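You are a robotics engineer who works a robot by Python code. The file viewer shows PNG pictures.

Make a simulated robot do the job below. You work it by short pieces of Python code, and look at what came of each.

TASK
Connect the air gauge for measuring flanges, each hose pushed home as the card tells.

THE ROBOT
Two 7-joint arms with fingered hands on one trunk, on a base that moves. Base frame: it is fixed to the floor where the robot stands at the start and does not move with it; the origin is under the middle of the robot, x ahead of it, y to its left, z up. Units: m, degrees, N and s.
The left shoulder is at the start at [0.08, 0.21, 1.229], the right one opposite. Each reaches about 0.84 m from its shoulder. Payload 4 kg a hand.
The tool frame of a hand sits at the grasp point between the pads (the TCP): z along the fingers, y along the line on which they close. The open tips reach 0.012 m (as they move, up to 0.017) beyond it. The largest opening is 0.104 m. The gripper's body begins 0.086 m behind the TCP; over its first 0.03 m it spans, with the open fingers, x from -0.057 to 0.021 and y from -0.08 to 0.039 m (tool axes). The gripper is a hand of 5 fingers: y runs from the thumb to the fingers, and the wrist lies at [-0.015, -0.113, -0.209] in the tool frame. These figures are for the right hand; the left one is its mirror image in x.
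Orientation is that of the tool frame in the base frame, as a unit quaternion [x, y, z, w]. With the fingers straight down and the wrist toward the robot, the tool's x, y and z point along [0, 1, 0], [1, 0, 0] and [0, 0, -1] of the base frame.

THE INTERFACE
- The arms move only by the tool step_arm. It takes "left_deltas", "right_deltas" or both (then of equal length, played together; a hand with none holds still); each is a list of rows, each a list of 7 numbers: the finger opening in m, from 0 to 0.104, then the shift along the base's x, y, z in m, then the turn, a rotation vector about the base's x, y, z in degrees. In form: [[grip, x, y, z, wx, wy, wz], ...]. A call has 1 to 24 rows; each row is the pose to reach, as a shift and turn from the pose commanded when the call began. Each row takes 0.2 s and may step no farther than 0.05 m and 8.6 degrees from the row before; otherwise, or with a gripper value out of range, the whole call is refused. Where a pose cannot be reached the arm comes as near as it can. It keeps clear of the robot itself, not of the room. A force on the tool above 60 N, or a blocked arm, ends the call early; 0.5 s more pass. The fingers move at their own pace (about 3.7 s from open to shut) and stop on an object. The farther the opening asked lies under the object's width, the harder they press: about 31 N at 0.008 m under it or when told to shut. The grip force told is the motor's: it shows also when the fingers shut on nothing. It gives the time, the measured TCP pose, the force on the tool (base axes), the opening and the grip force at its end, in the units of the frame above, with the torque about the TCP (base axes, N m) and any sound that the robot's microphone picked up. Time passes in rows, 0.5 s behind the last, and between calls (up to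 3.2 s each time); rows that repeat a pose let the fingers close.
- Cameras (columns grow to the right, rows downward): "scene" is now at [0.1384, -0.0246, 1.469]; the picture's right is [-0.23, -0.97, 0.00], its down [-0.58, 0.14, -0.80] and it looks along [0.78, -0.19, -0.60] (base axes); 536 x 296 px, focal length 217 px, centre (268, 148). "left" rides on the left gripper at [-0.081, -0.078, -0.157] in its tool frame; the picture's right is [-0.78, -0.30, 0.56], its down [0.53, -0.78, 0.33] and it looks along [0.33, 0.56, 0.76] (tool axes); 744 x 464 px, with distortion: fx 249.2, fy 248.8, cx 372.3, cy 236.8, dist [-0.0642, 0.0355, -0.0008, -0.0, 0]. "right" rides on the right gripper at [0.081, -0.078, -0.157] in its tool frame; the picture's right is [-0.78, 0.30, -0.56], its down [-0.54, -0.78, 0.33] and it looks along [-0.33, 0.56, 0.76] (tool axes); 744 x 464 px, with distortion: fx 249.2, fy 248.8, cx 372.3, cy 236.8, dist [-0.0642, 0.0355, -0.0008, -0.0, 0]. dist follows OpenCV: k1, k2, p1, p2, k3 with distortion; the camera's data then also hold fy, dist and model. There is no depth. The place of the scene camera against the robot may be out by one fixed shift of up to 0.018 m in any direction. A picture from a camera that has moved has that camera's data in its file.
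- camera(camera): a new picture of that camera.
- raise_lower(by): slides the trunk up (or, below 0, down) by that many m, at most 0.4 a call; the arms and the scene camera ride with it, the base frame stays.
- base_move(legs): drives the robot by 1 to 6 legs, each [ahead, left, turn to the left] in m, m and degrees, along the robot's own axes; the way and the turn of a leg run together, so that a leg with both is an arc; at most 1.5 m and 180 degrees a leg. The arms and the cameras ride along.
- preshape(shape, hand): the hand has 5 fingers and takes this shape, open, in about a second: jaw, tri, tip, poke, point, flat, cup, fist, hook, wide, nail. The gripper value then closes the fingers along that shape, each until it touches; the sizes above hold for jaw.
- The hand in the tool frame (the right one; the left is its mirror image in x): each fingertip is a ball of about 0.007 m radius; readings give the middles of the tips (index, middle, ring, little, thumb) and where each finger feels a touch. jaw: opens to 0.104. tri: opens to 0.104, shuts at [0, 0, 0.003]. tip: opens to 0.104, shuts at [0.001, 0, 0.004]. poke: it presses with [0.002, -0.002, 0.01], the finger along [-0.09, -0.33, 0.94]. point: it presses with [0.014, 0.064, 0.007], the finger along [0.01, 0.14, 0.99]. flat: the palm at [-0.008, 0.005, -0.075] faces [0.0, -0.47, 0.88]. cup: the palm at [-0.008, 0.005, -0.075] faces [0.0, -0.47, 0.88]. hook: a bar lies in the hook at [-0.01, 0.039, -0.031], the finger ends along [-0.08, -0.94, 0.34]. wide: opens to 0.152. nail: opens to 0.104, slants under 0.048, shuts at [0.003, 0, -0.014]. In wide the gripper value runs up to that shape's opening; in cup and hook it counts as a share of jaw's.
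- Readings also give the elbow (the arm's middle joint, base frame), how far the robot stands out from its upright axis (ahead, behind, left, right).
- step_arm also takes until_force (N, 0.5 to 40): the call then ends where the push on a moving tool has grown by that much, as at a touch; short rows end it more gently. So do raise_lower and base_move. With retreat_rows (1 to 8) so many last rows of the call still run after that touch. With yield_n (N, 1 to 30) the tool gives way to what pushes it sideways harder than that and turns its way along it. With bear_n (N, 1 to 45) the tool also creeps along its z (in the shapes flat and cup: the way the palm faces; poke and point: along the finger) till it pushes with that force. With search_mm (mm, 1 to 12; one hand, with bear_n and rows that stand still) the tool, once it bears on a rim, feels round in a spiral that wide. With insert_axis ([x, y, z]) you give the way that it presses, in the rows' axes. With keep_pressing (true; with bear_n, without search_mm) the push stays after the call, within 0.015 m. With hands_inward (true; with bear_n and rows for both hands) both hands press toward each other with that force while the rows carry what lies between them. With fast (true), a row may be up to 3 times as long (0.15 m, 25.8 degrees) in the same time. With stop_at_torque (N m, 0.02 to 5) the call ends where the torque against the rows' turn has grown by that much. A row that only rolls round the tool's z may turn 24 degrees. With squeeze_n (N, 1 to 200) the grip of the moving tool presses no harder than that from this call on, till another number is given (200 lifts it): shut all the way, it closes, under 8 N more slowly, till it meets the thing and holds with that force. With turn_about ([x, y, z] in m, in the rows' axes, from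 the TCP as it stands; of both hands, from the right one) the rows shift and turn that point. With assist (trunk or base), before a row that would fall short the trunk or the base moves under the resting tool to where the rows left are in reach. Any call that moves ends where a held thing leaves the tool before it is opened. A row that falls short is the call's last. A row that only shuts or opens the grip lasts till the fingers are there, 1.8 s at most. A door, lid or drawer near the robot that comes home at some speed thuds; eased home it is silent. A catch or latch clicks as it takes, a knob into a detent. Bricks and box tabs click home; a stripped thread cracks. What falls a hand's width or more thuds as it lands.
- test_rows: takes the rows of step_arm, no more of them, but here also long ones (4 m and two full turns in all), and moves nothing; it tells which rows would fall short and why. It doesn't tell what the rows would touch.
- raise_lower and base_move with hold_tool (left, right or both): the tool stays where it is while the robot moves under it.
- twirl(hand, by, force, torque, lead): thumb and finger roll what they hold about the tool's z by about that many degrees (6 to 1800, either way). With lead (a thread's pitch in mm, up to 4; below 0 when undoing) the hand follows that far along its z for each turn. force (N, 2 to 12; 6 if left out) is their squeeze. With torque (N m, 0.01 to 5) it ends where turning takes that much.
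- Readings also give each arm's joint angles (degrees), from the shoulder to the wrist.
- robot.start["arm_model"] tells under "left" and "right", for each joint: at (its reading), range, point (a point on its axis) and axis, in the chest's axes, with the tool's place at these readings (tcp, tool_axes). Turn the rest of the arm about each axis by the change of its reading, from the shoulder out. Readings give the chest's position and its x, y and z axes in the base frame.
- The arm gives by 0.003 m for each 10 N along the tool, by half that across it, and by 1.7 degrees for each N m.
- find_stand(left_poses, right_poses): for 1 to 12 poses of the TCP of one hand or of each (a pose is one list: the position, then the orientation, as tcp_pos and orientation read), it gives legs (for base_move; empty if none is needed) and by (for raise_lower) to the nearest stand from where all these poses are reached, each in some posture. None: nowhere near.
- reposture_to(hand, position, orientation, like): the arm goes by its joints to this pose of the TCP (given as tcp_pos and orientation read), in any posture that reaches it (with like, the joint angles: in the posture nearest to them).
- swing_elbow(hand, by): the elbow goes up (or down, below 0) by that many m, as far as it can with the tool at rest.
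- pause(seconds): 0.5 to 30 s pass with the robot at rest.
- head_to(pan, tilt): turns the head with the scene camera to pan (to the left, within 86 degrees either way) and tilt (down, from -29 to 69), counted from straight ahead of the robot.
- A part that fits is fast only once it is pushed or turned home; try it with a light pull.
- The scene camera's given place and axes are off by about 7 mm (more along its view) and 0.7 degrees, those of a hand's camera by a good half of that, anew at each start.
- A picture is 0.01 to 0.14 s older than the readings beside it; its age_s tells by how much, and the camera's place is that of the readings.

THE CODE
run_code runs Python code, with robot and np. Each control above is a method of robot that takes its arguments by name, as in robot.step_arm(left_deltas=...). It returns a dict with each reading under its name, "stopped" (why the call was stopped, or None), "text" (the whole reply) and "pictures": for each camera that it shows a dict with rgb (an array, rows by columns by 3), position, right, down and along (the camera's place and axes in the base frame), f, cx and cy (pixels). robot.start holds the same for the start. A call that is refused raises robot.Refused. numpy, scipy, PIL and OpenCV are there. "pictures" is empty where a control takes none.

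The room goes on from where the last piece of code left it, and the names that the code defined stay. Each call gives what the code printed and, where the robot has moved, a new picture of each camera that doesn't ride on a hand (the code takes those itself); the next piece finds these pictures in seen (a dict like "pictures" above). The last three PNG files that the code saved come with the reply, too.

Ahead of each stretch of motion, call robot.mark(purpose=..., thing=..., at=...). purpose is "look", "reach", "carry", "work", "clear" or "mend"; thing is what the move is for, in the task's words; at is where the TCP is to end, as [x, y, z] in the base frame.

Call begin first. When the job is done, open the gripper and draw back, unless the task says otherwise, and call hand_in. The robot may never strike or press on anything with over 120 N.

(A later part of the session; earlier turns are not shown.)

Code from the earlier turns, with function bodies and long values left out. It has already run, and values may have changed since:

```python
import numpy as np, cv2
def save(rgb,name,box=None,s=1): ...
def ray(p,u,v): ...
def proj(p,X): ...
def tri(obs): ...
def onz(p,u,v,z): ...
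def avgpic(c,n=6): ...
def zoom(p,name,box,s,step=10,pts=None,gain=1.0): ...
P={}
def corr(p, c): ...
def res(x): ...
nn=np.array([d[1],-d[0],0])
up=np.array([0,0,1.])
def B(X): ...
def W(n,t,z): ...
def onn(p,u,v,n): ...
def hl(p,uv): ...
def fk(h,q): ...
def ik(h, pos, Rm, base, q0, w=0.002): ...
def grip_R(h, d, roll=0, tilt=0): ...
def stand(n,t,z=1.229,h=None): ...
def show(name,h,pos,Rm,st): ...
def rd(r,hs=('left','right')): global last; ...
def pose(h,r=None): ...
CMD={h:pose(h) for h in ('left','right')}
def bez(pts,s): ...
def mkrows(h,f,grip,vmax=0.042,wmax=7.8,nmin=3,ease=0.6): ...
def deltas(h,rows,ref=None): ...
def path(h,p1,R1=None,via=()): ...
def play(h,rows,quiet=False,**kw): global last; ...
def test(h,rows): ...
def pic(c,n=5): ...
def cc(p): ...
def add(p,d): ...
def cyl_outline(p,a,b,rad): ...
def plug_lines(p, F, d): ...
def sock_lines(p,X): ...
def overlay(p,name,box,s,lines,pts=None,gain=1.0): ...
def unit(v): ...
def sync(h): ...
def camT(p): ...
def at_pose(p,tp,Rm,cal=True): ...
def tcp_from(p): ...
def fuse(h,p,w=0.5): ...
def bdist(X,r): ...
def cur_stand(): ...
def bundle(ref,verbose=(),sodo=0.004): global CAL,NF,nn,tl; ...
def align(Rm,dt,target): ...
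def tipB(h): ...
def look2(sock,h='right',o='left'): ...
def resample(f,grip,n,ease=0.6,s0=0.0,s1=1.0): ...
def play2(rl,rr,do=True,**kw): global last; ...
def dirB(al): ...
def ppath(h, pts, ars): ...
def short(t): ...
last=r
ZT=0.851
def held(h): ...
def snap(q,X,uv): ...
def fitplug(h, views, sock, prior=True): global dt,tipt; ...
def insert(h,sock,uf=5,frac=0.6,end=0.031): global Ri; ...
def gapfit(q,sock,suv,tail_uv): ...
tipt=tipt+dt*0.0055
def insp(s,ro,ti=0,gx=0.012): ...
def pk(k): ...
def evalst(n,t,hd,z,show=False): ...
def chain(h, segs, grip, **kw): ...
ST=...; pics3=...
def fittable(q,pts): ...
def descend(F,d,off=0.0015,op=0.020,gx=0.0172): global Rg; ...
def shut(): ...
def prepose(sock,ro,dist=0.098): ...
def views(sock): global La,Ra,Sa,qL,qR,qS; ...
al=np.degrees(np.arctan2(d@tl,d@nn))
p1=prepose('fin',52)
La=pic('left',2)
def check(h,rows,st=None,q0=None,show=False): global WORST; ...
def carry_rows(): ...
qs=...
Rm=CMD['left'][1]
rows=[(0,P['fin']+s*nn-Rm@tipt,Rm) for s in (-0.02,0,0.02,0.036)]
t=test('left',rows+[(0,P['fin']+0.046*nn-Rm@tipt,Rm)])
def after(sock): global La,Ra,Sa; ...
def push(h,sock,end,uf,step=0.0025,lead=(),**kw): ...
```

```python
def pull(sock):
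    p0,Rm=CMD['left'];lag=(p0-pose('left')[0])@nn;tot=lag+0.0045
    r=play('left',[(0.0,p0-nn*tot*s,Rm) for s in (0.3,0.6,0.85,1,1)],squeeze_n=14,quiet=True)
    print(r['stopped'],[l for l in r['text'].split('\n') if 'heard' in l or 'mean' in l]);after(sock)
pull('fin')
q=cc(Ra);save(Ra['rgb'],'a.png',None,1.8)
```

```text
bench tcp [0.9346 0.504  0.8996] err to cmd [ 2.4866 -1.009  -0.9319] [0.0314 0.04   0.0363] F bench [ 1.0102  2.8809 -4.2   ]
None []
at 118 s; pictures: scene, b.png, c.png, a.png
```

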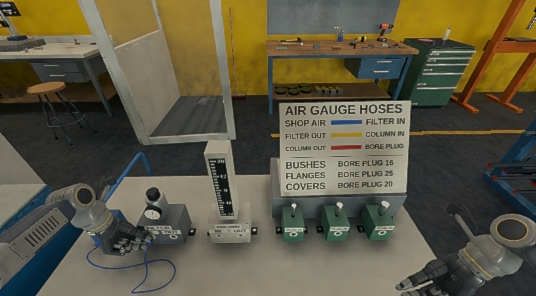

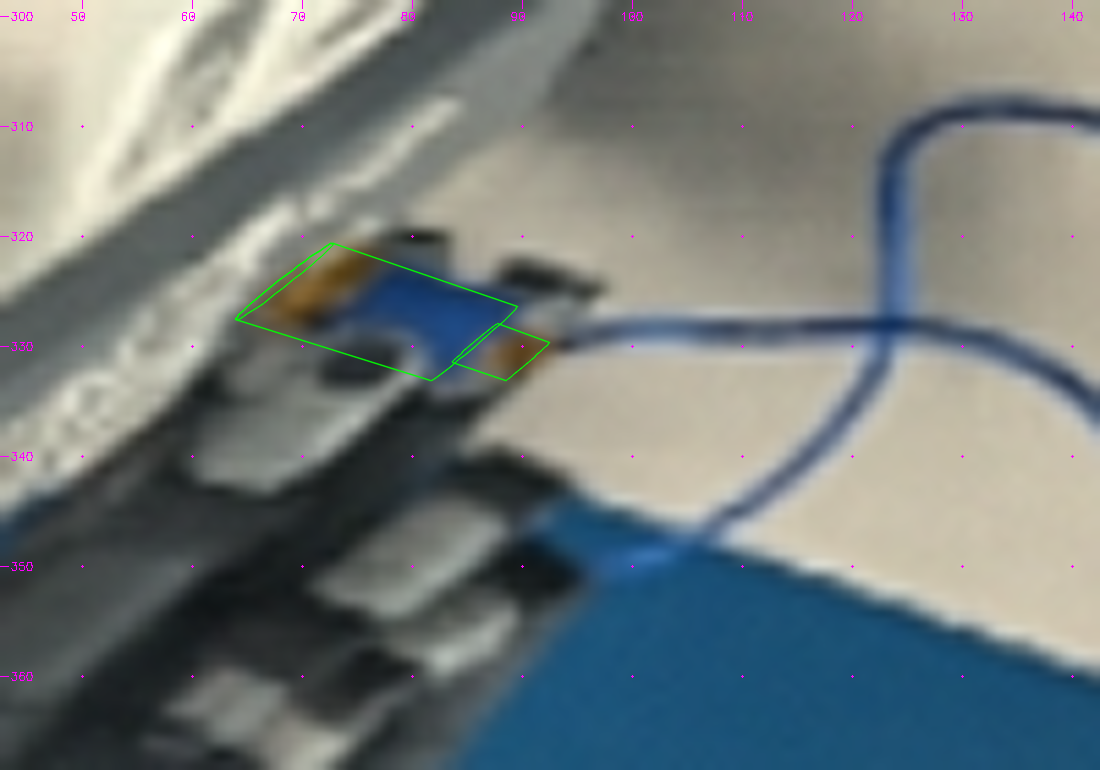

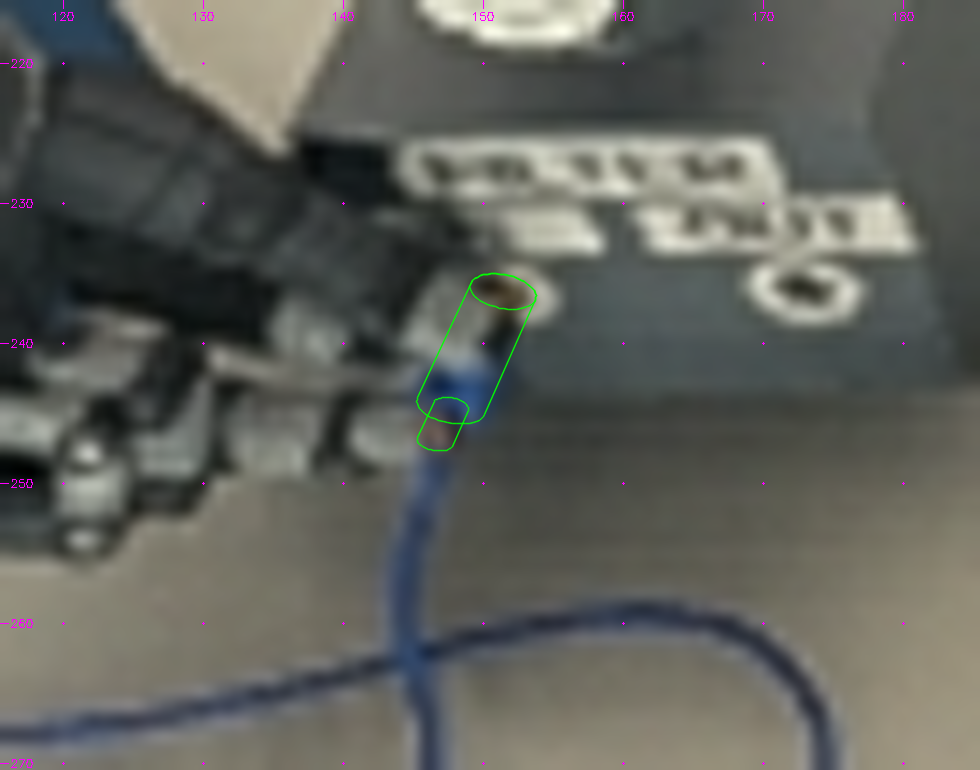

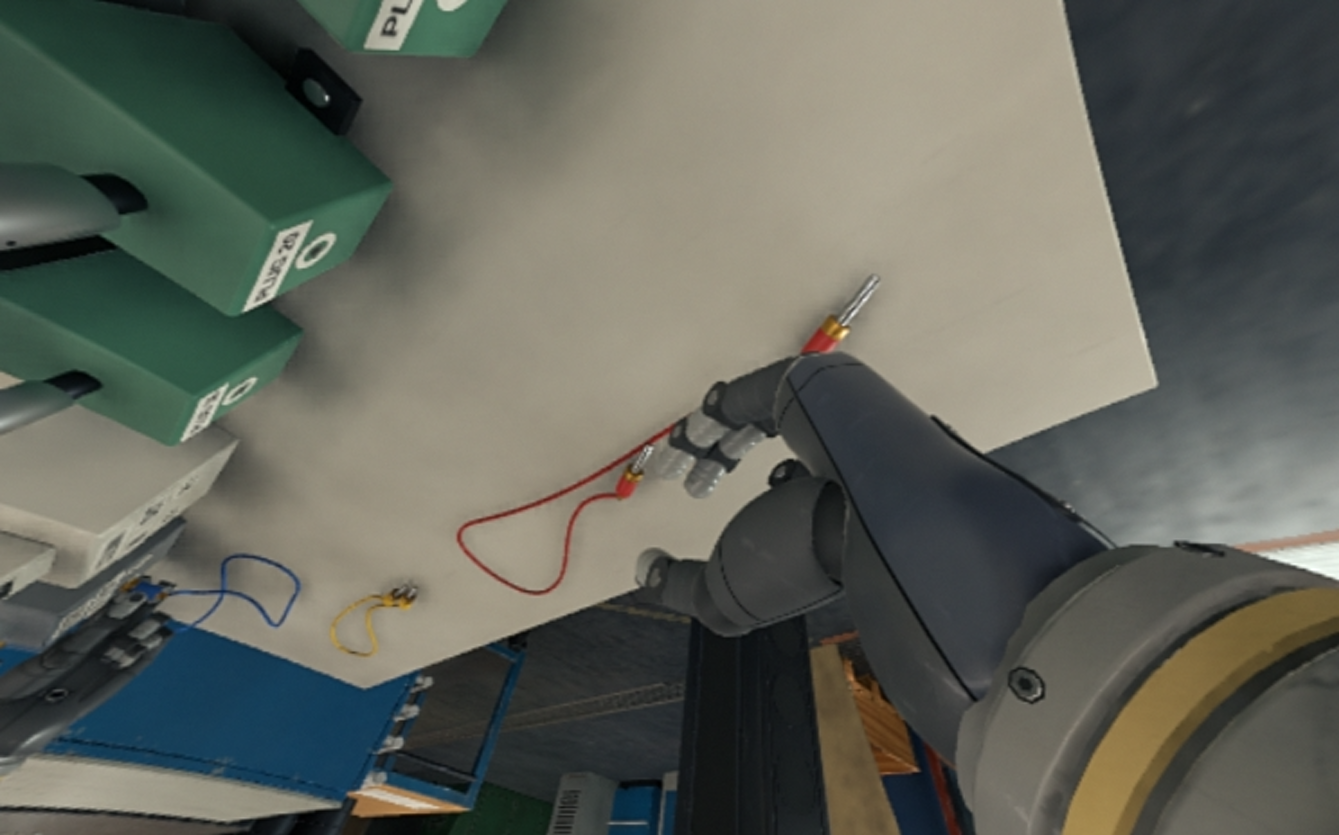

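```python
p0,Rm=CMD['left']
r=play('left',[(0.0,p0-nn*s,Rm) for s in (0.002,0.003)],quiet=True);print(r['stopped'],r.get('heard'))
after('fin')
overlay(Ra,'a.png',(140,300,250,375),12,[],gain=1.2)
q=cc(Ra);print('r1',B(onz(q,488,153,ZT+.007)))
```

```text
bench tcp [0.9323 0.5037 0.9001] err to cmd [ 3.1179 -1.4473 -0.4319] [-0.2519 -0.186   0.0294] F bench [ 9.0571  2.5863 -3.8   ]
None None
r1 [ 0.7562 -0.2855  0.858 ]
at 119 s; pictures: scene, b.png, c.png, a.png
```

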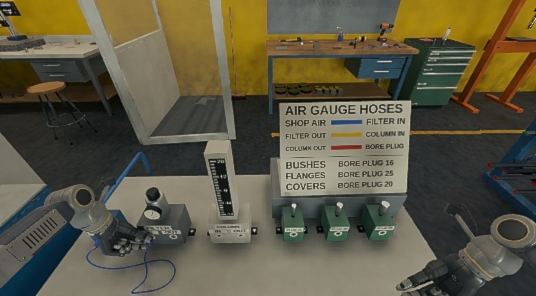

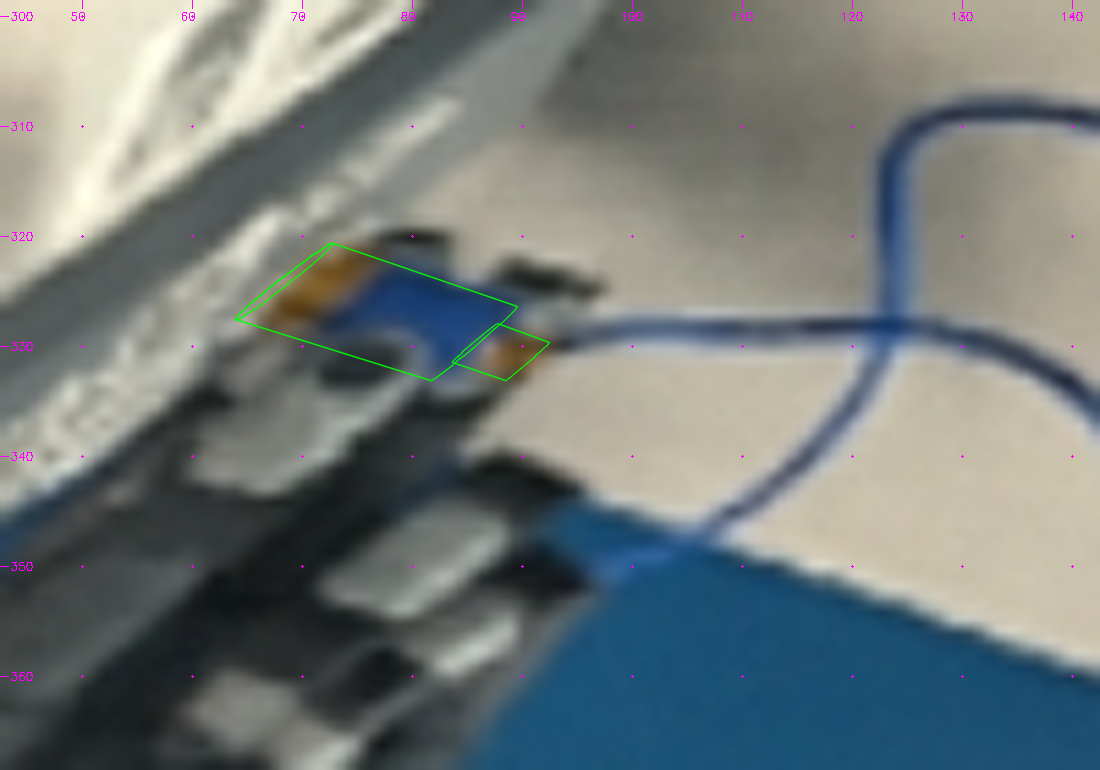

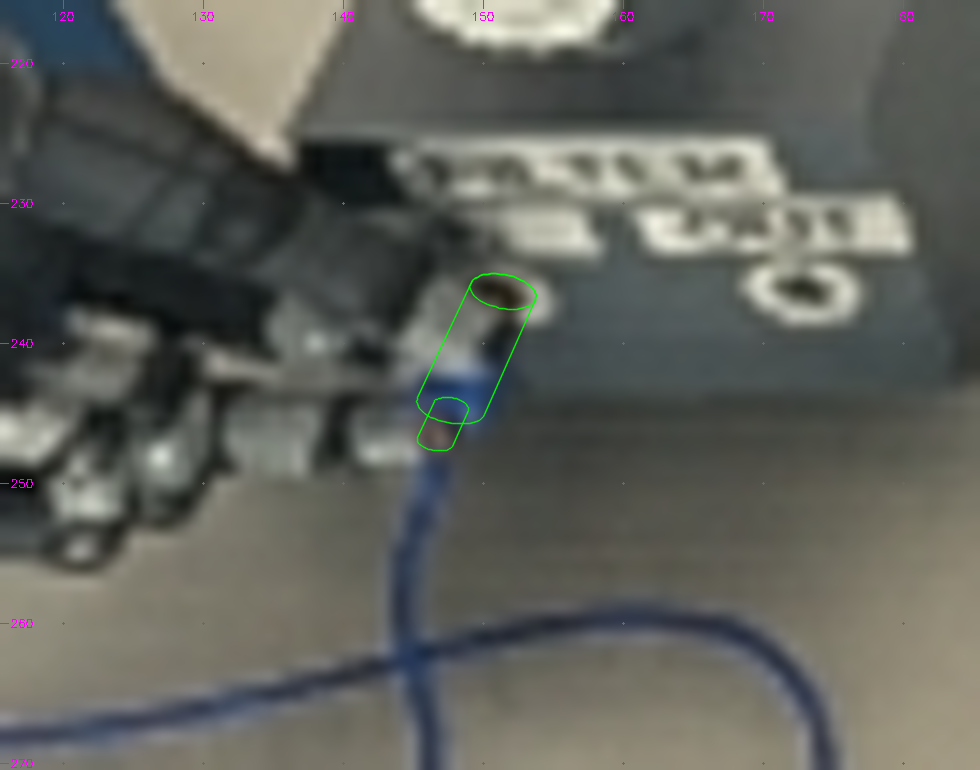

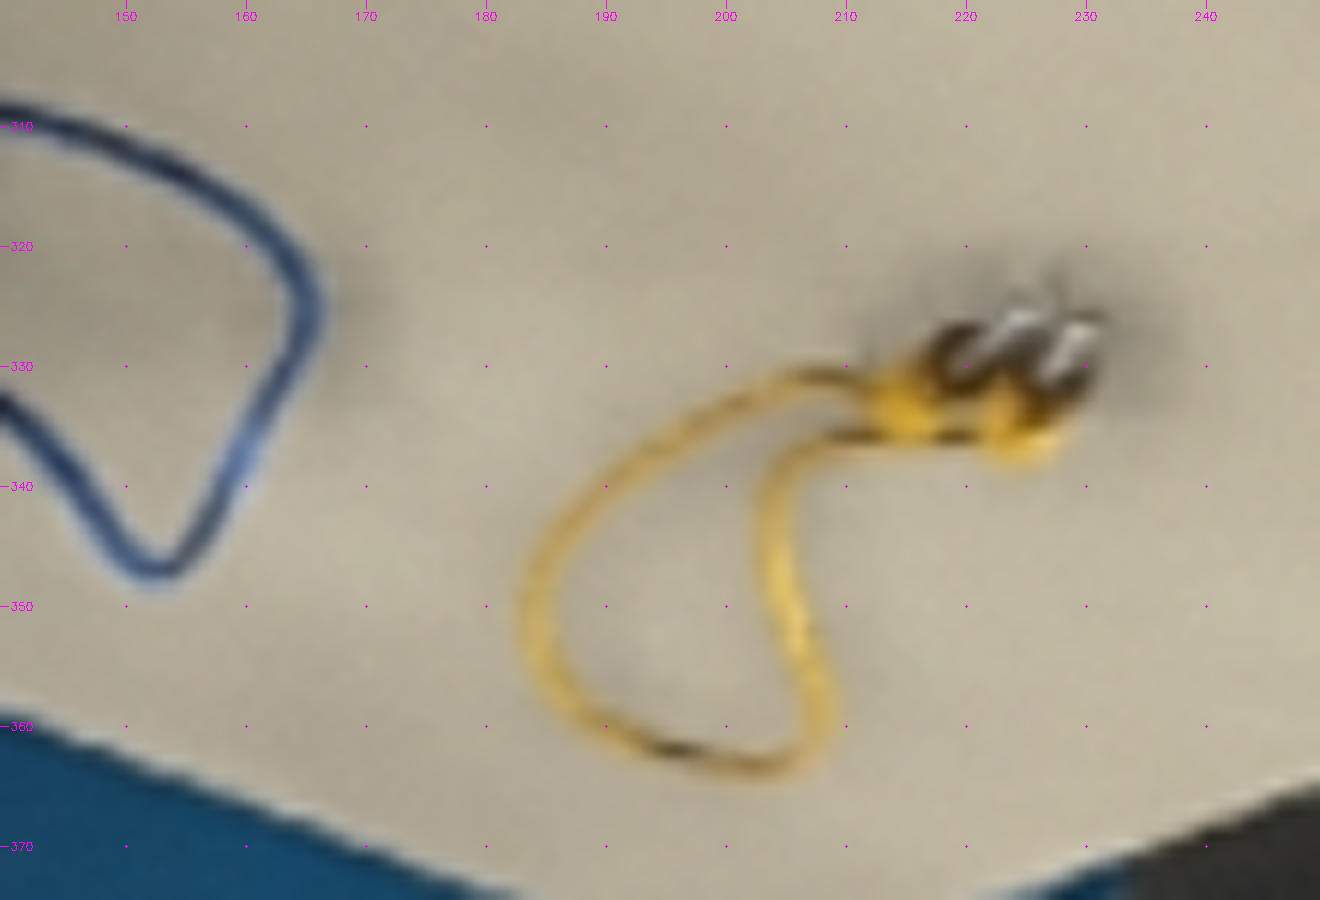

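```python
F,d=fittable(q,{0.030:(226,325),-0.03:(214,334)})
def release_to(pt,al,ro0,ti0=0,fwd=0.006,via=None,op=0.020):
    p0,Rm=CMD['left'];pr=p0+nn*fwd
    rel=[(0.022,pr,Rm),(0.022,pr,Rm),(0.022,pr-Rm[:,2]*0.006-nn*0.002,Rm),(0.022,pr-Rm[:,2]*0.018-nn*0.008,Rm)]
    keep=CMD['left'];CMD['left']=rel[-1][1:];pl=rel[-1][1]
    c1=pl-Rm[:,2]*0.02-nn*0.08+up*0.045;c2=via if via is not None else (c1-nn*0.07)
    fl=ppath('left',[c1,c2,pt],[(0,ro0,ti0),(0,ro0,ti0),(al*0.55,ro0*0.6,0),(al,2,0)])
    rows=rel+mkrows('left',fl,op,ease=0.3);CMD['left']=keep;return rows
hv=W(0.742,0.335,0.908)
rows=release_to(hv,-88,52);check('left',rows);t=test('left',rows)
assert 'every row' in t['text'] and WORST>0.004
robot.mark(purpose='clear',thing='blue hose in FILTER IN',at=[float(v) for v in rows[7][1]])
play('left',rows[:4],quiet=True,squeeze_n=12)
robot.mark(purpose='reach',thing='yellow hose, first end',at=[float(hv[0]),float(hv[1]),0.862])
r=play('left',rows[4:])
La,Ra,Sa=pics3(2);qL=fuse('left',La,0.8)
overlay(La,'a.png',(345,240,490,350),9,[]);save(La['rgb'],'c.png',None,1.6)
qR=cc(Ra);overlay(Ra,'b.png',(43,299,143,369),11,plug_lines(qs[1],P['fin'],nn)[1:]+plug_lines(qs[1],P['shop'],nn)[1:],gain=1.4)
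```

```text
F [0.741  0.3118 0.858 ] alpha -86.7 res [ 4.2 -4.2]
{'wrist': (0.046, 'reg', 1), 'palm': (0.038, 'filter', 1), 'knuckle': (0.027, 'shop', 3), 'pip': (0.008, 'filter', 0)} q [  50.   73. -124.  125.   19.  -69.   87.] 0.0
24 rows; every row is in reach
left fingertips at the last pose, as now bent (base frame): [[0.806, 0.159, 0.903], [0.809, 0.176, 0.903], [0.799, 0.194, 0.973], [0.8, 0.206, 0.978], [0.785, 0.171, 0.905]]
bench tcp [0.9276 0.5187 0.911 ] err to cmd [ 0.9106 -0.0903 -0.6078] [-0.0659  0.0544 -0.2145] F bench [-0.5949  0.3822  0.1   ]
stopped: None
time: 124.6
left_tcp_pos: [0.7944, 0.1703, 0.9069]
left_orientation: [0.768, 0.64, -0.012, -0.012]
left_force: [0.3, 0.4, 0.3]
left_torque: [-0.03, -0.06, -0.02]
left_opening: 0.021
left_gripper_force: 0.1
left_shape: tri
left_fingertips: [[-0.0086, 0.0172, 0.0041], [0.0075, 0.0172, 0.0047], [0.0253, -0.0072, -0.0556], [0.037, -0.0077, -0.0618], [0.0002, -0.0182, 0.0033]]
left_joint angles: [49.1, 74.4, -124.7, 124.8, 19.0, -67.8, 88.8]
left_elbow: [0.6878, 0.4974, 1.197]
left joints allow a turn about the tool's z of: [50.0, -90.0]
trunk travel left (down, up): [-0.643, 0.197]
robot x, y, heading: [0.4298, 0.0555, -0.4]
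stands out: [0.426, 0.27, 0.508, 0.605]
chest position: [0.4297, 0.0556, 1.2675]
chest axes: [[1.0, -0.0073, -0.0015], [0.0073, 1.0, 0.0009], [0.0015, -0.0009, 1.0]]
head pan, tilt: [-13.4, 36.6]
bench tcp [0.74   0.3354 0.9069] err to cmd [-1.8881  0.8474 -1.1   ] [-0.1845 -0.0303 -0.101 ] F bench [0.208  0.4547 0.3   ]
at 125 s; pictures: scene, a.png, c.png, b.png
```

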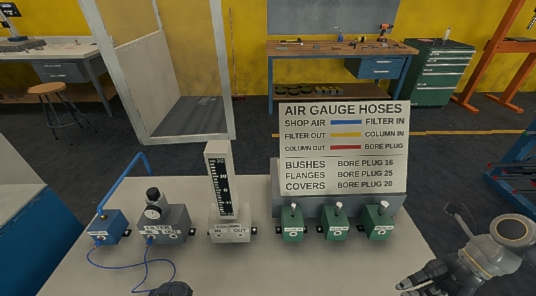

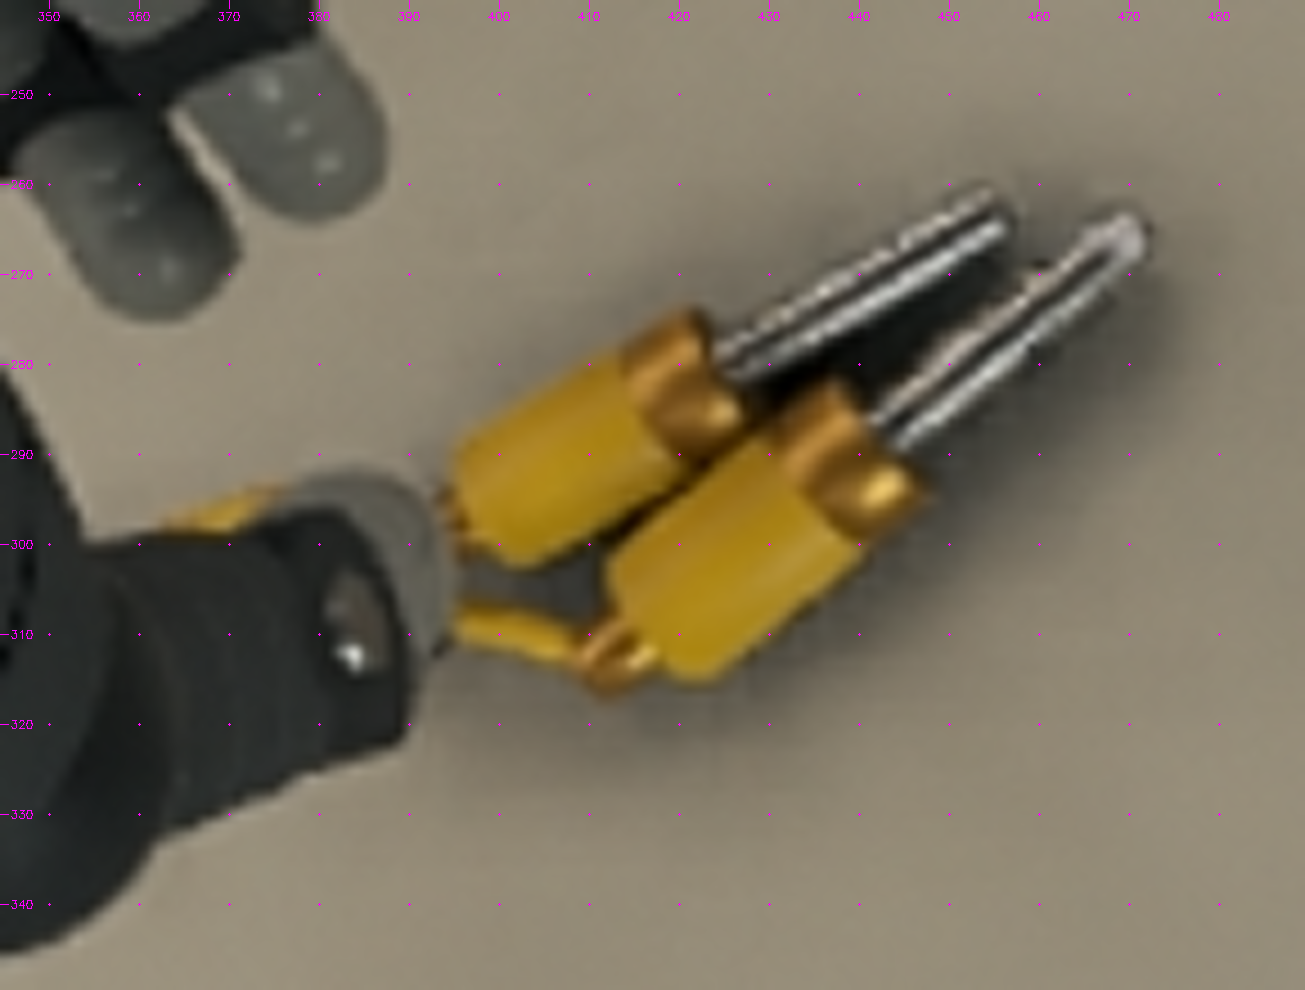

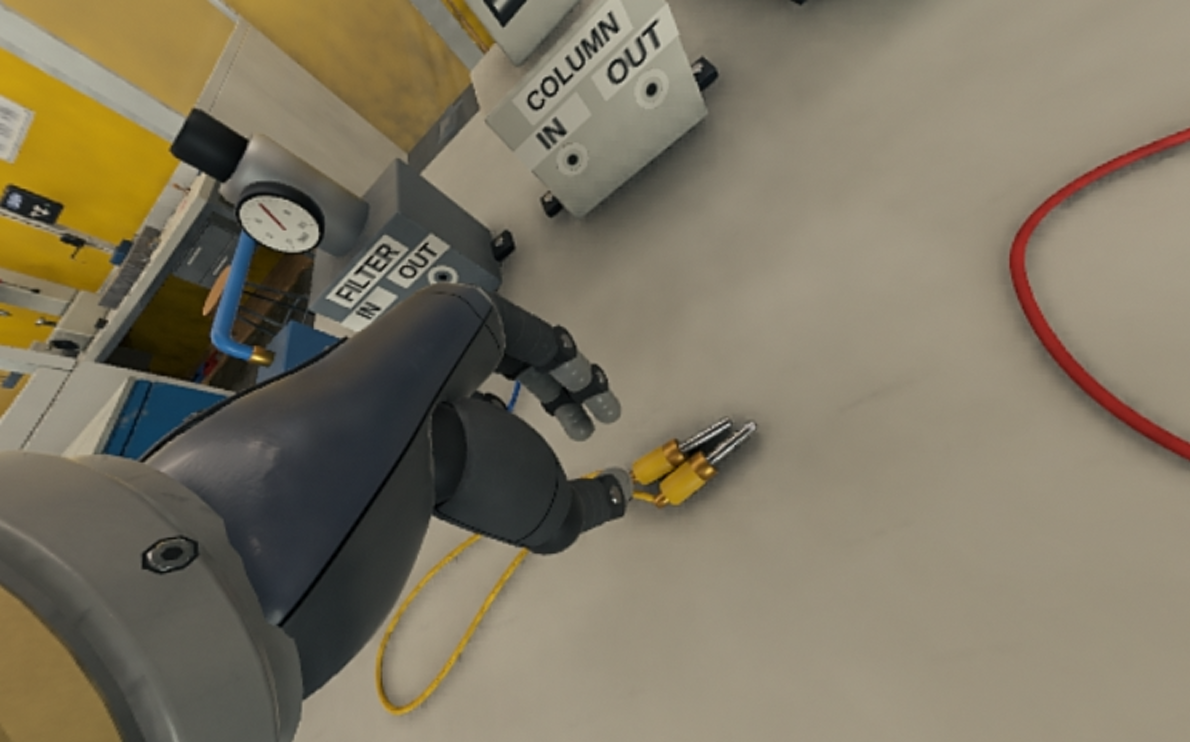

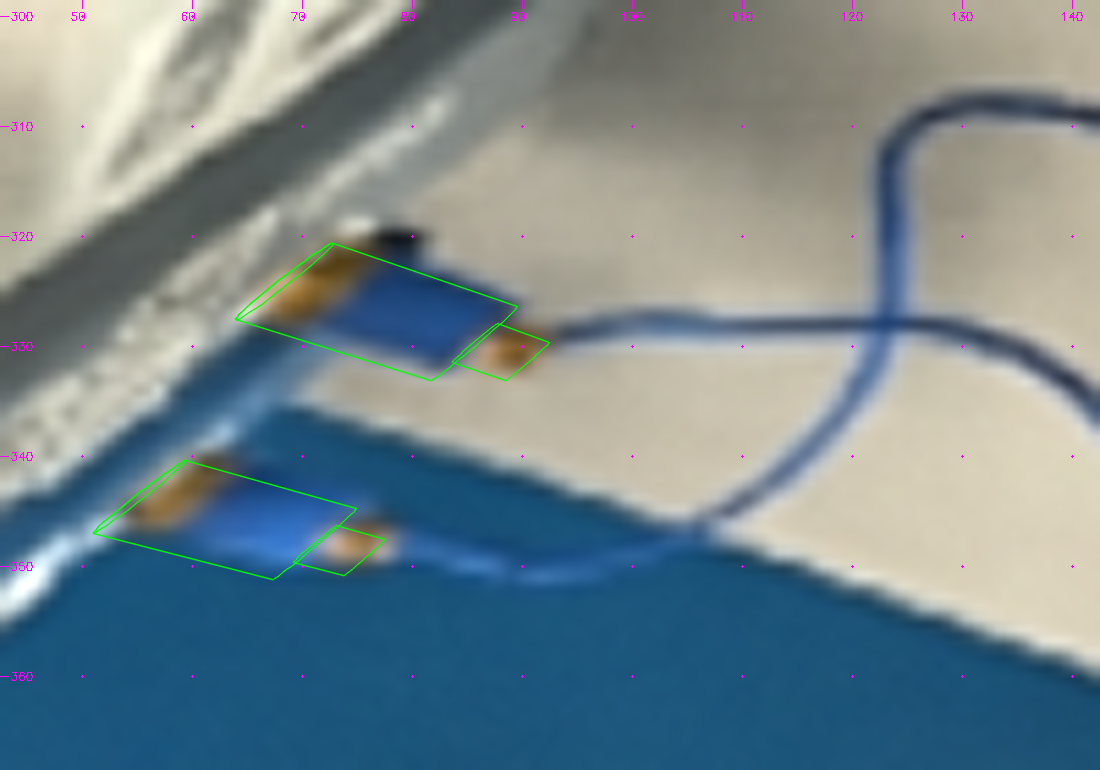

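```python
F1,d1=fittable(qL,{0.030:(457,262),0:(425.3,279.8),-0.027:(398.6,295.8)})
F2,d2=fittable(qL,{0.030:(471.8,264.2),0:(442.8,288),-0.035:(410.5,314)})
Rg=grip_R('left',d1,0);G=F1-d1*0.0172
T=lambda X:(Rg.T@(X-G)*1000).round(1)
for nm,s in (('tip',.03),('front',0),('rear',-.027),('tail',-.035)):print(nm,T(F1+d1*s),T(F2+d2*s))
for uv in [(403,309.7),(395,308.3),(375,294.5),(365,298)]:print('hose',T(onz(qL,*uv,ZT+.004)))
overlay(La,'a.png',(345,240,490,350),9,plug_lines(qL,F1,d1)+plug_lines(qL,F2,d2))
overlay(La,'b.png',(255,35,455,195),6.5,sum([sock_lines(qL,P[k]) for k in ('fout','cin','cout')],[]))
```

```text
F [0.74   0.3145 0.858 ] alpha -87.3 res [ 0.8  0.3 -1.1]
F [0.7275 0.3037 0.858 ] alpha -77.3 res [ 0.   0.2 -0.2]
tip [-47.2   0.    0. ] [-56.9  -7.8   0. ]
front [-17.2   0.    0. ] [-27.4 -13.    0. ]
rear [9.8 0.  0. ] [ -0.8 -17.7   0. ]
tail [17.8  0.   0. ] [  7.1 -19.1   0. ]
hose [ 13.3 -12.1   3. ]
hose [20.  -7.5  3. ]
hose [34.1 13.5  3. ]
hose [45.8 15.7  3. ]
at 125 s; pictures: a.png, b.png
```

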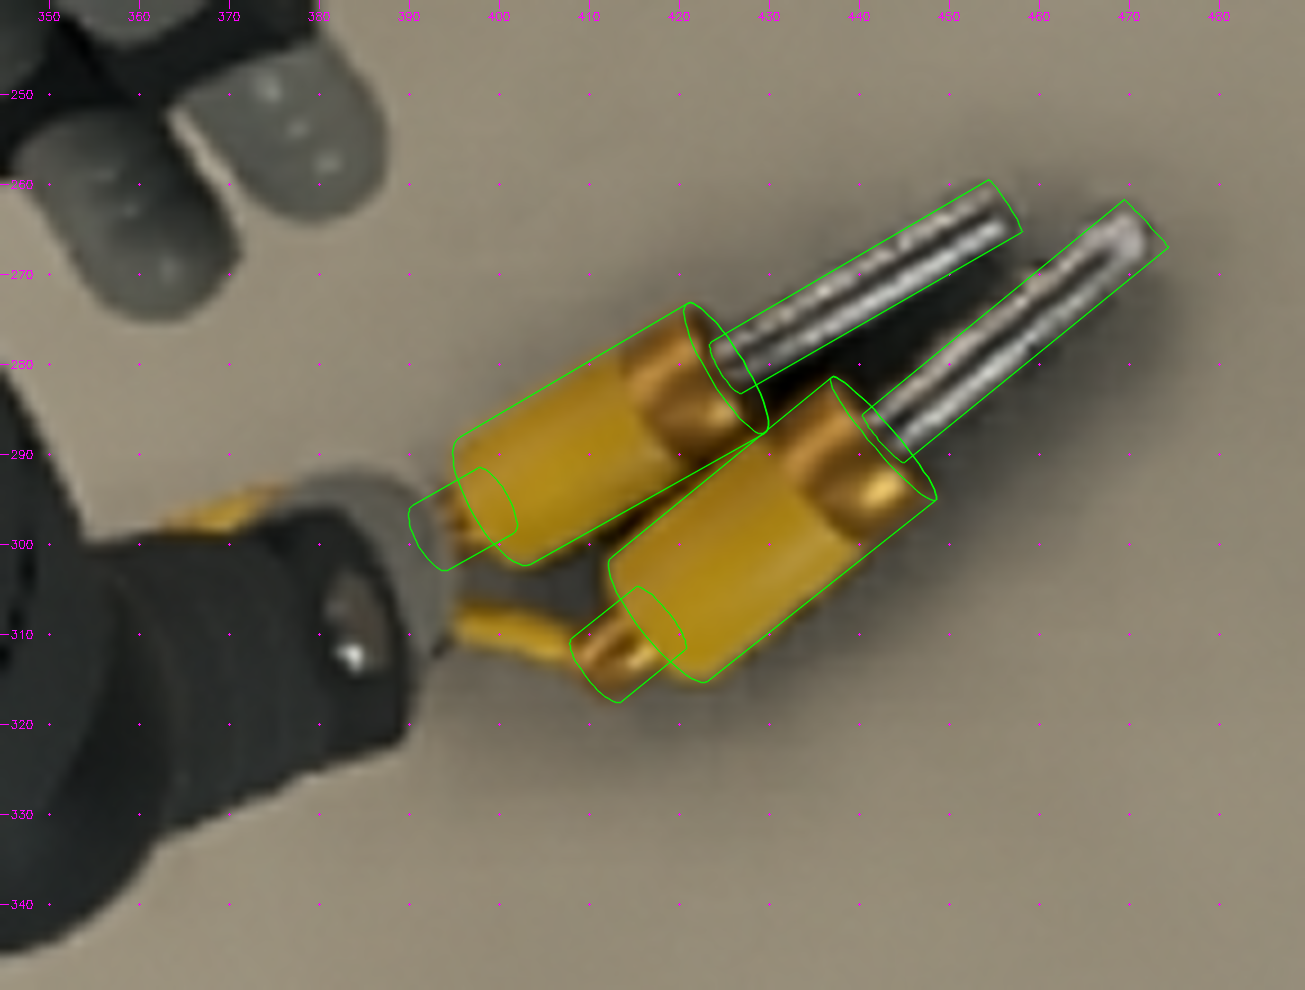

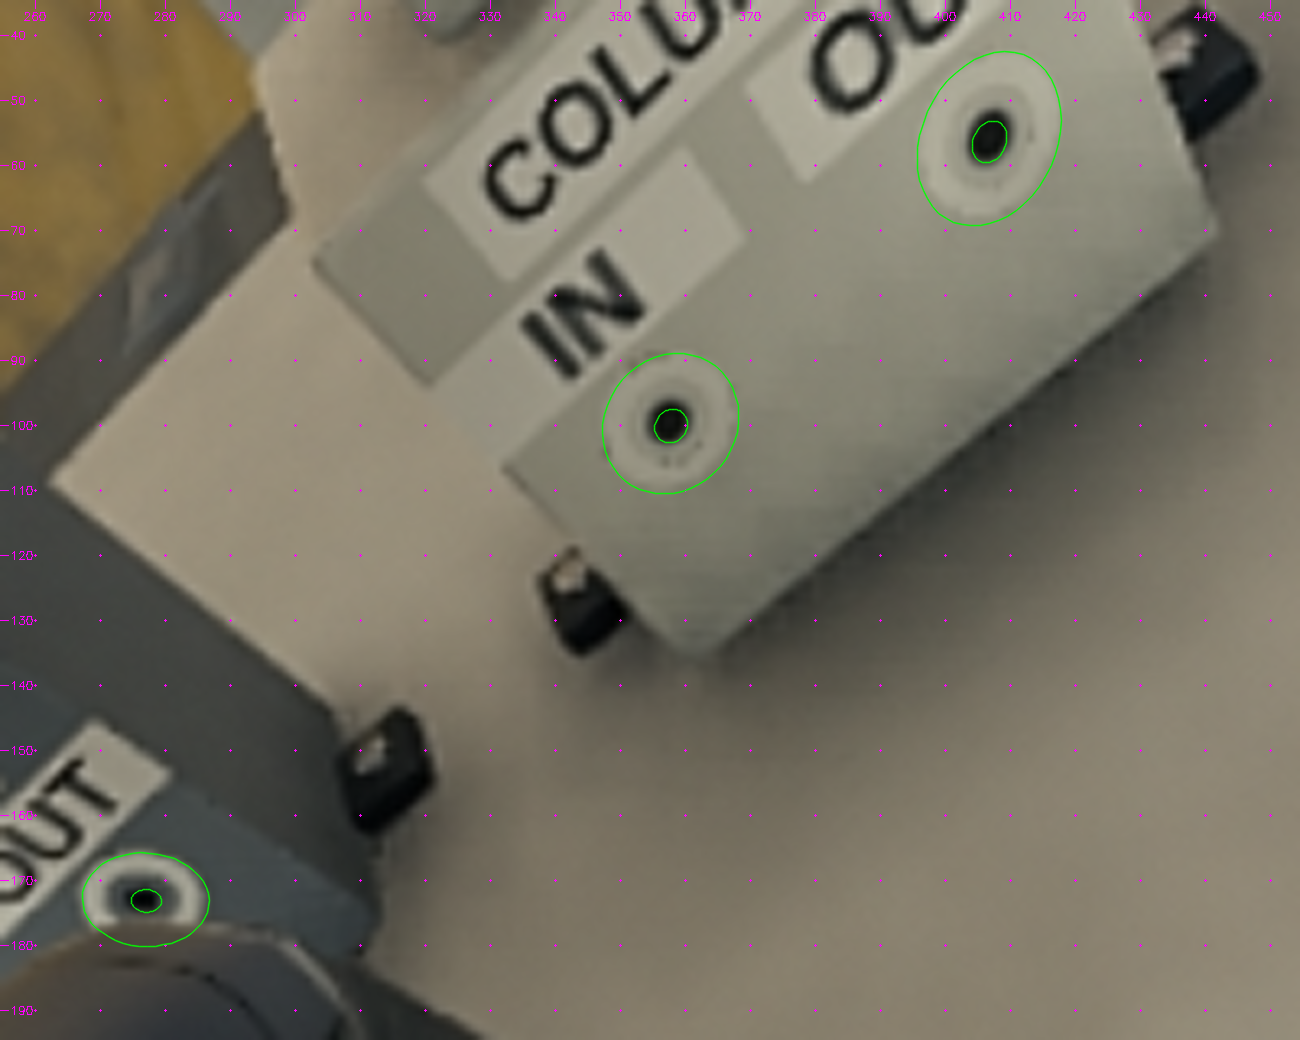

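```python
ey1=Rg[:,1].copy();Rr=grip_R('left',d1,14);ft=np.array([0,0.0172,0.0043])
C=F1-d1*0.0135
def fpos(y,z):return C+ey1*y+up*z-Rr@ft
robot.mark(purpose='work',thing='yellow hose end, rolled clear of the other end',at=[float(v) for v in fpos(0.025,0.010)])
rows=mkrows('left',path('left',fpos(-0.003,0.021),Rr,via=[fpos(-0.003,0.032)]),0.020,nmin=4)
t=test('left',rows+[(0.02,fpos(-0.003,0.01),Rr),(0.02,fpos(0.025,0.008),Rr)]);assert 'every row' in t['text']
play('left',rows,quiet=True)
r=play('left',[(0.020,fpos(-0.003,z),Rr) for z in (0.019,0.017,0.0155,0.014,0.0125,0.011,0.010)],until_force=1.8)
tp,Rm=pose('left');z0=(tp+Rm@ft-C)[2];print('finger height over axis',z0)
La=pic('left',1);overlay(La,'a.png',(335,220,490,330),8,[])
if 0.011<z0<0.018:
    CMD['left']=(fpos(-0.003,z0),Rr)
    ph=np.radians(np.linspace(-12,47,11))
    rows=[(0.020,fpos(0.014*(a-ph[0])+0.014*np.sin(a),z0-0.0008+0.014*(np.cos(a)-np.cos(ph[0]))),Rr) for a in ph]
    r=play('left',rows,bear_n=2,insert_axis=[0,0,-1])
    La=pic('left',2);La['st']=ST;qL=fuse('left',La,1.0);overlay(La,'b.png',(335,220,490,345),8,[])
```

```text
6 rows; every row is in reach
left fingertips at the last pose, as now bent (base frame): [[0.816, 0.15, 0.867], [0.819, 0.166, 0.867], [0.813, 0.184, 0.93], [0.815, 0.196, 0.937], [0.784, 0.164, 0.877]]
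bench tcp [0.7197 0.3266 0.8886] err to cmd [-1.1556 -0.2424  1.2667] [0.3795 0.0669 0.0107] F bench [ 0.0213 -0.0977 -0.5   ]
stopped: stopped in row 7 (left hand): the force on the tool changed by as much as was asked; the commanded pose now lies on the row's line, as far along as the tool got
time: 128.1
left_tcp_pos: [0.775, 0.1666, 0.8787]
left_orientation: [0.758, 0.641, -0.077, -0.096]
left_force: [-0.3, -0.2, 0.6]
left_torque: [-0.01, -0.01, -0.05]
left_opening: 0.0219
left_gripper_force: 0.1
left_shape: tri
left_fingertips: [[-0.0082, 0.0165, 0.0025], [0.0075, 0.0172, 0.0047], [0.0253, -0.0072, -0.0556], [0.037, -0.0077, -0.0618], [0.0002, -0.0182, 0.0033]]
left_touch: [[-0.0053, 0.0183, 0.0112], -, -, -, -]
left_joint angles: [43.9, 74.0, -122.4, 118.6, 34.7, -67.5, 84.0]
left_elbow: [0.7076, 0.4788, 1.1969]
left joints allow a turn about the tool's z of: [40.0, -100.0]
trunk travel left (down, up): [-0.644, 0.196]
robot x, y, heading: [0.4298, 0.0555, -0.4]
stands out: [0.411, 0.27, 0.491, 0.605]
chest position: [0.4304, 0.0563, 1.2692]
chest axes: [[1.0, -0.0073, -0.0016], [0.0073, 1.0, 0.0008], [0.0016, -0.0009, 1.0]]
head pan, tilt: [-13.4, 36.6]
stopped in row 7 (left hand): the force on the tool changed by as much as was asked; the commanded pose now lies on the row's line, as far along as the tool got
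bench tcp [0.7218 0.3277 0.8787] err to cmd [0. 0. 0.] [0. 0. 0.] F bench [-0.2506 -0.2593  0.6   ]
finger height over axis 0.012331547387041675
stopped: None
time: 131.1
left_tcp_pos: [0.8002, 0.1619, 0.871]
left_orientation: [0.758, 0.641, -0.077, -0.096]
left_force: [0.3, -0.3, -0.8]
left_torque: [-0.03, -0.02, 0.01]
left_opening: 0.0218
left_gripper_force: 0.1
left_shape: tri
left_fingertips: [[-0.0089, 0.0176, 0.0039], [0.0075, 0.0172, 0.0047], [0.0253, -0.0072, -0.0556], [0.037, -0.0077, -0.0618], [0.0002, -0.0182, 0.0033]]
left_joint angles: [41.8, 73.6, -120.2, 112.8, 37.5, -65.0, 80.4]
left_elbow: [0.7163, 0.4722, 1.1933]
left joints allow a turn about the tool's z of: [40.0, -110.0]
trunk travel left (down, up): [-0.644, 0.196]
robot x, y, heading: [0.4298, 0.0555, -0.4]
stands out: [0.438, 0.27, 0.484, 0.605]
chest position: [0.4306, 0.0562, 1.2692]
chest axes: [[1.0, -0.0073, -0.0017], [0.0073, 1.0, 0.0009], [0.0017, -0.0009, 1.0]]
head pan, tilt: [-13.4, 36.6]
bench tcp [0.7474 0.3285 0.871 ] err to cmd [0. 0. 0.] [0. 0. 0.] F bench [ 0.357  -0.2293 -0.8   ]
at 131 s; pictures: scene, a.png, b.png
```

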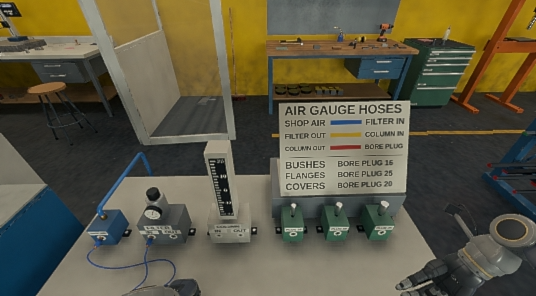

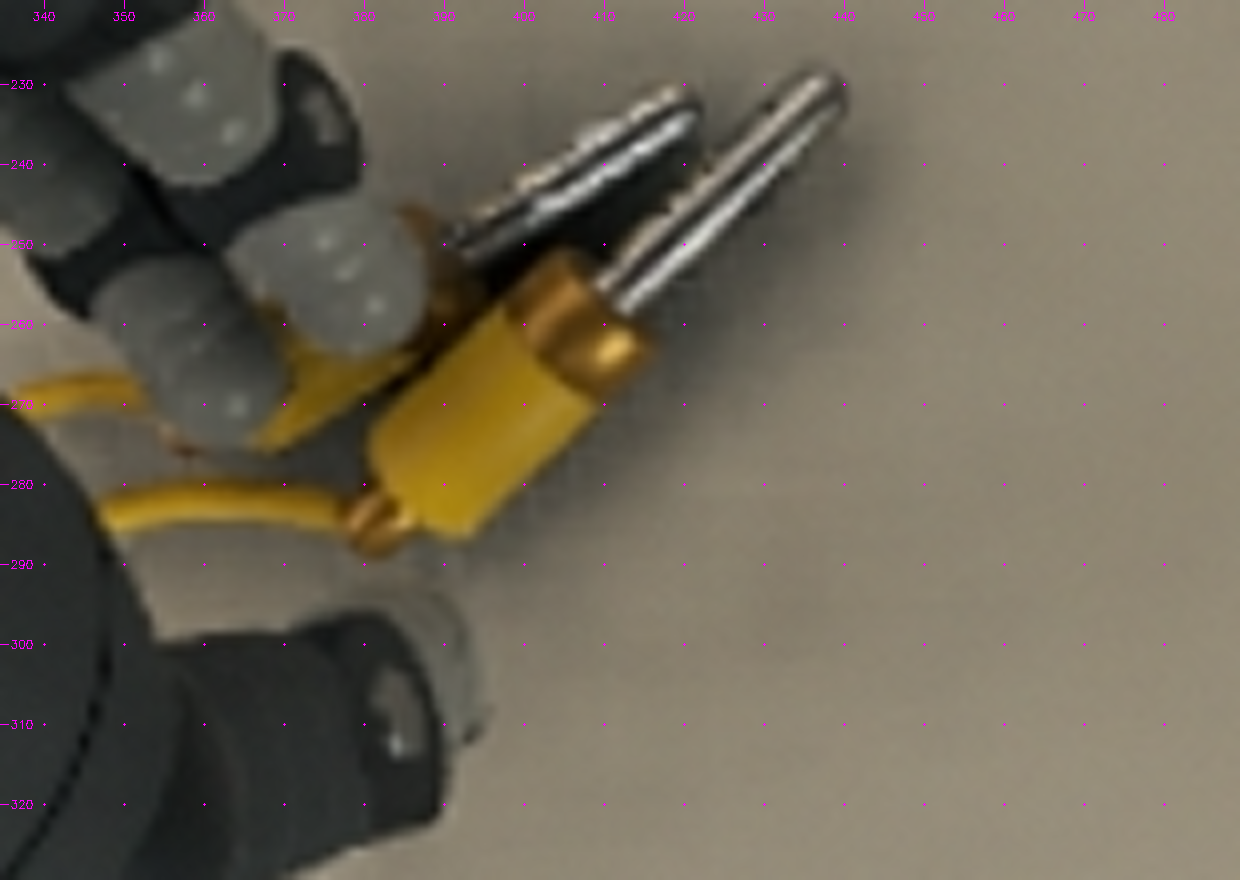

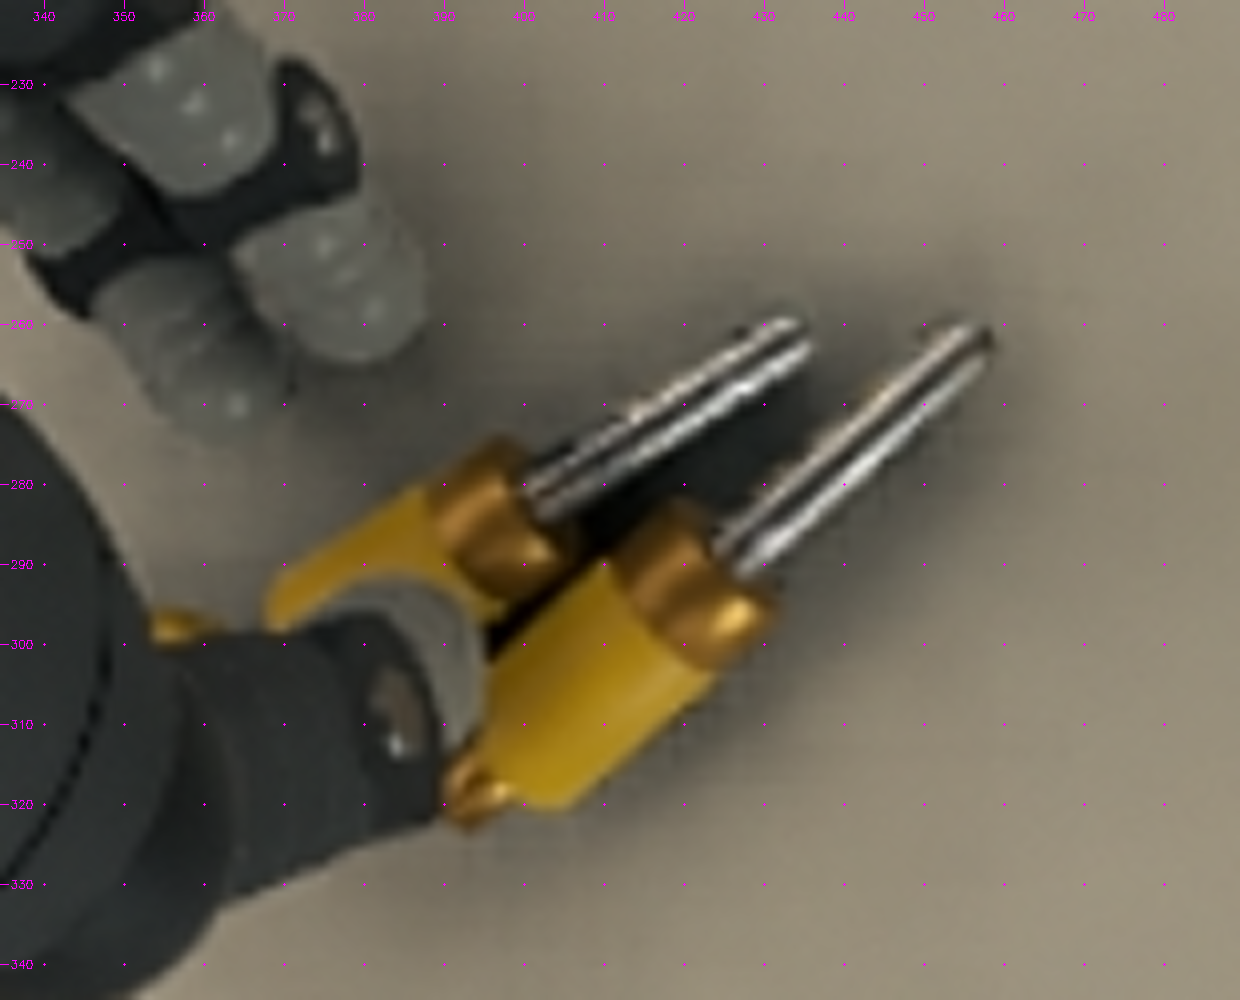

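```python
F1,d1=fittable(qL,{0.030:(435.5,260.3),0:(401.5,282),-0.027:(372.8,300.3)})
F2,d2=fittable(qL,{0.030:(457.7,260.5),0:(425.5,289.3),-0.035:(391.7,320.3)})
Rg=grip_R('left',d1,0);G=F1-d1*0.0172
for nm,s in (('tip',.03),('front',0),('rear',-.027),('tail',-.035)):print(nm,T(F1+d1*s),T(F2+d2*s))
tp,Rm=CMD['left'];print([T(tp+Rm@np.array(t)) for t in last['left_fingertips']])
overlay(La,'b.png',(335,220,490,345),8,plug_lines(qL,F1,d1)+plug_lines(qL,F2,d2))
Ra=pic('right',2);overlay(Ra,'a.png',(170,305,260,375),14,[],gain=1.3)
```

```text
F [0.74   0.3151 0.858 ] alpha -85.1 res [ 0.5  0.4 -0.8]
F [0.7276 0.3005 0.858 ] alpha -74.6 res [ 0.3  0.  -0.3]
tip [-47.2  -0.    0. ] [-60.1  -8.2   0. ]
front [-17.2  -0.    0. ] [-30.6 -13.7   0. ]
rear [ 9.8 -0.   0. ] [ -4.1 -18.5   0. ]
tail [17.8 -0.   0. ] [  3.8 -20.    0. ]
[array([-14. ,  25.1,  -4.8]), array([ 2.4, 25.2, -4.3]), array([ 20.2,  17. , -68.8]), array([ 31.8,  18.5, -75. ]), array([ -3.6,  -9. , -14.2])]
at 131 s; pictures: b.png, a.png
```

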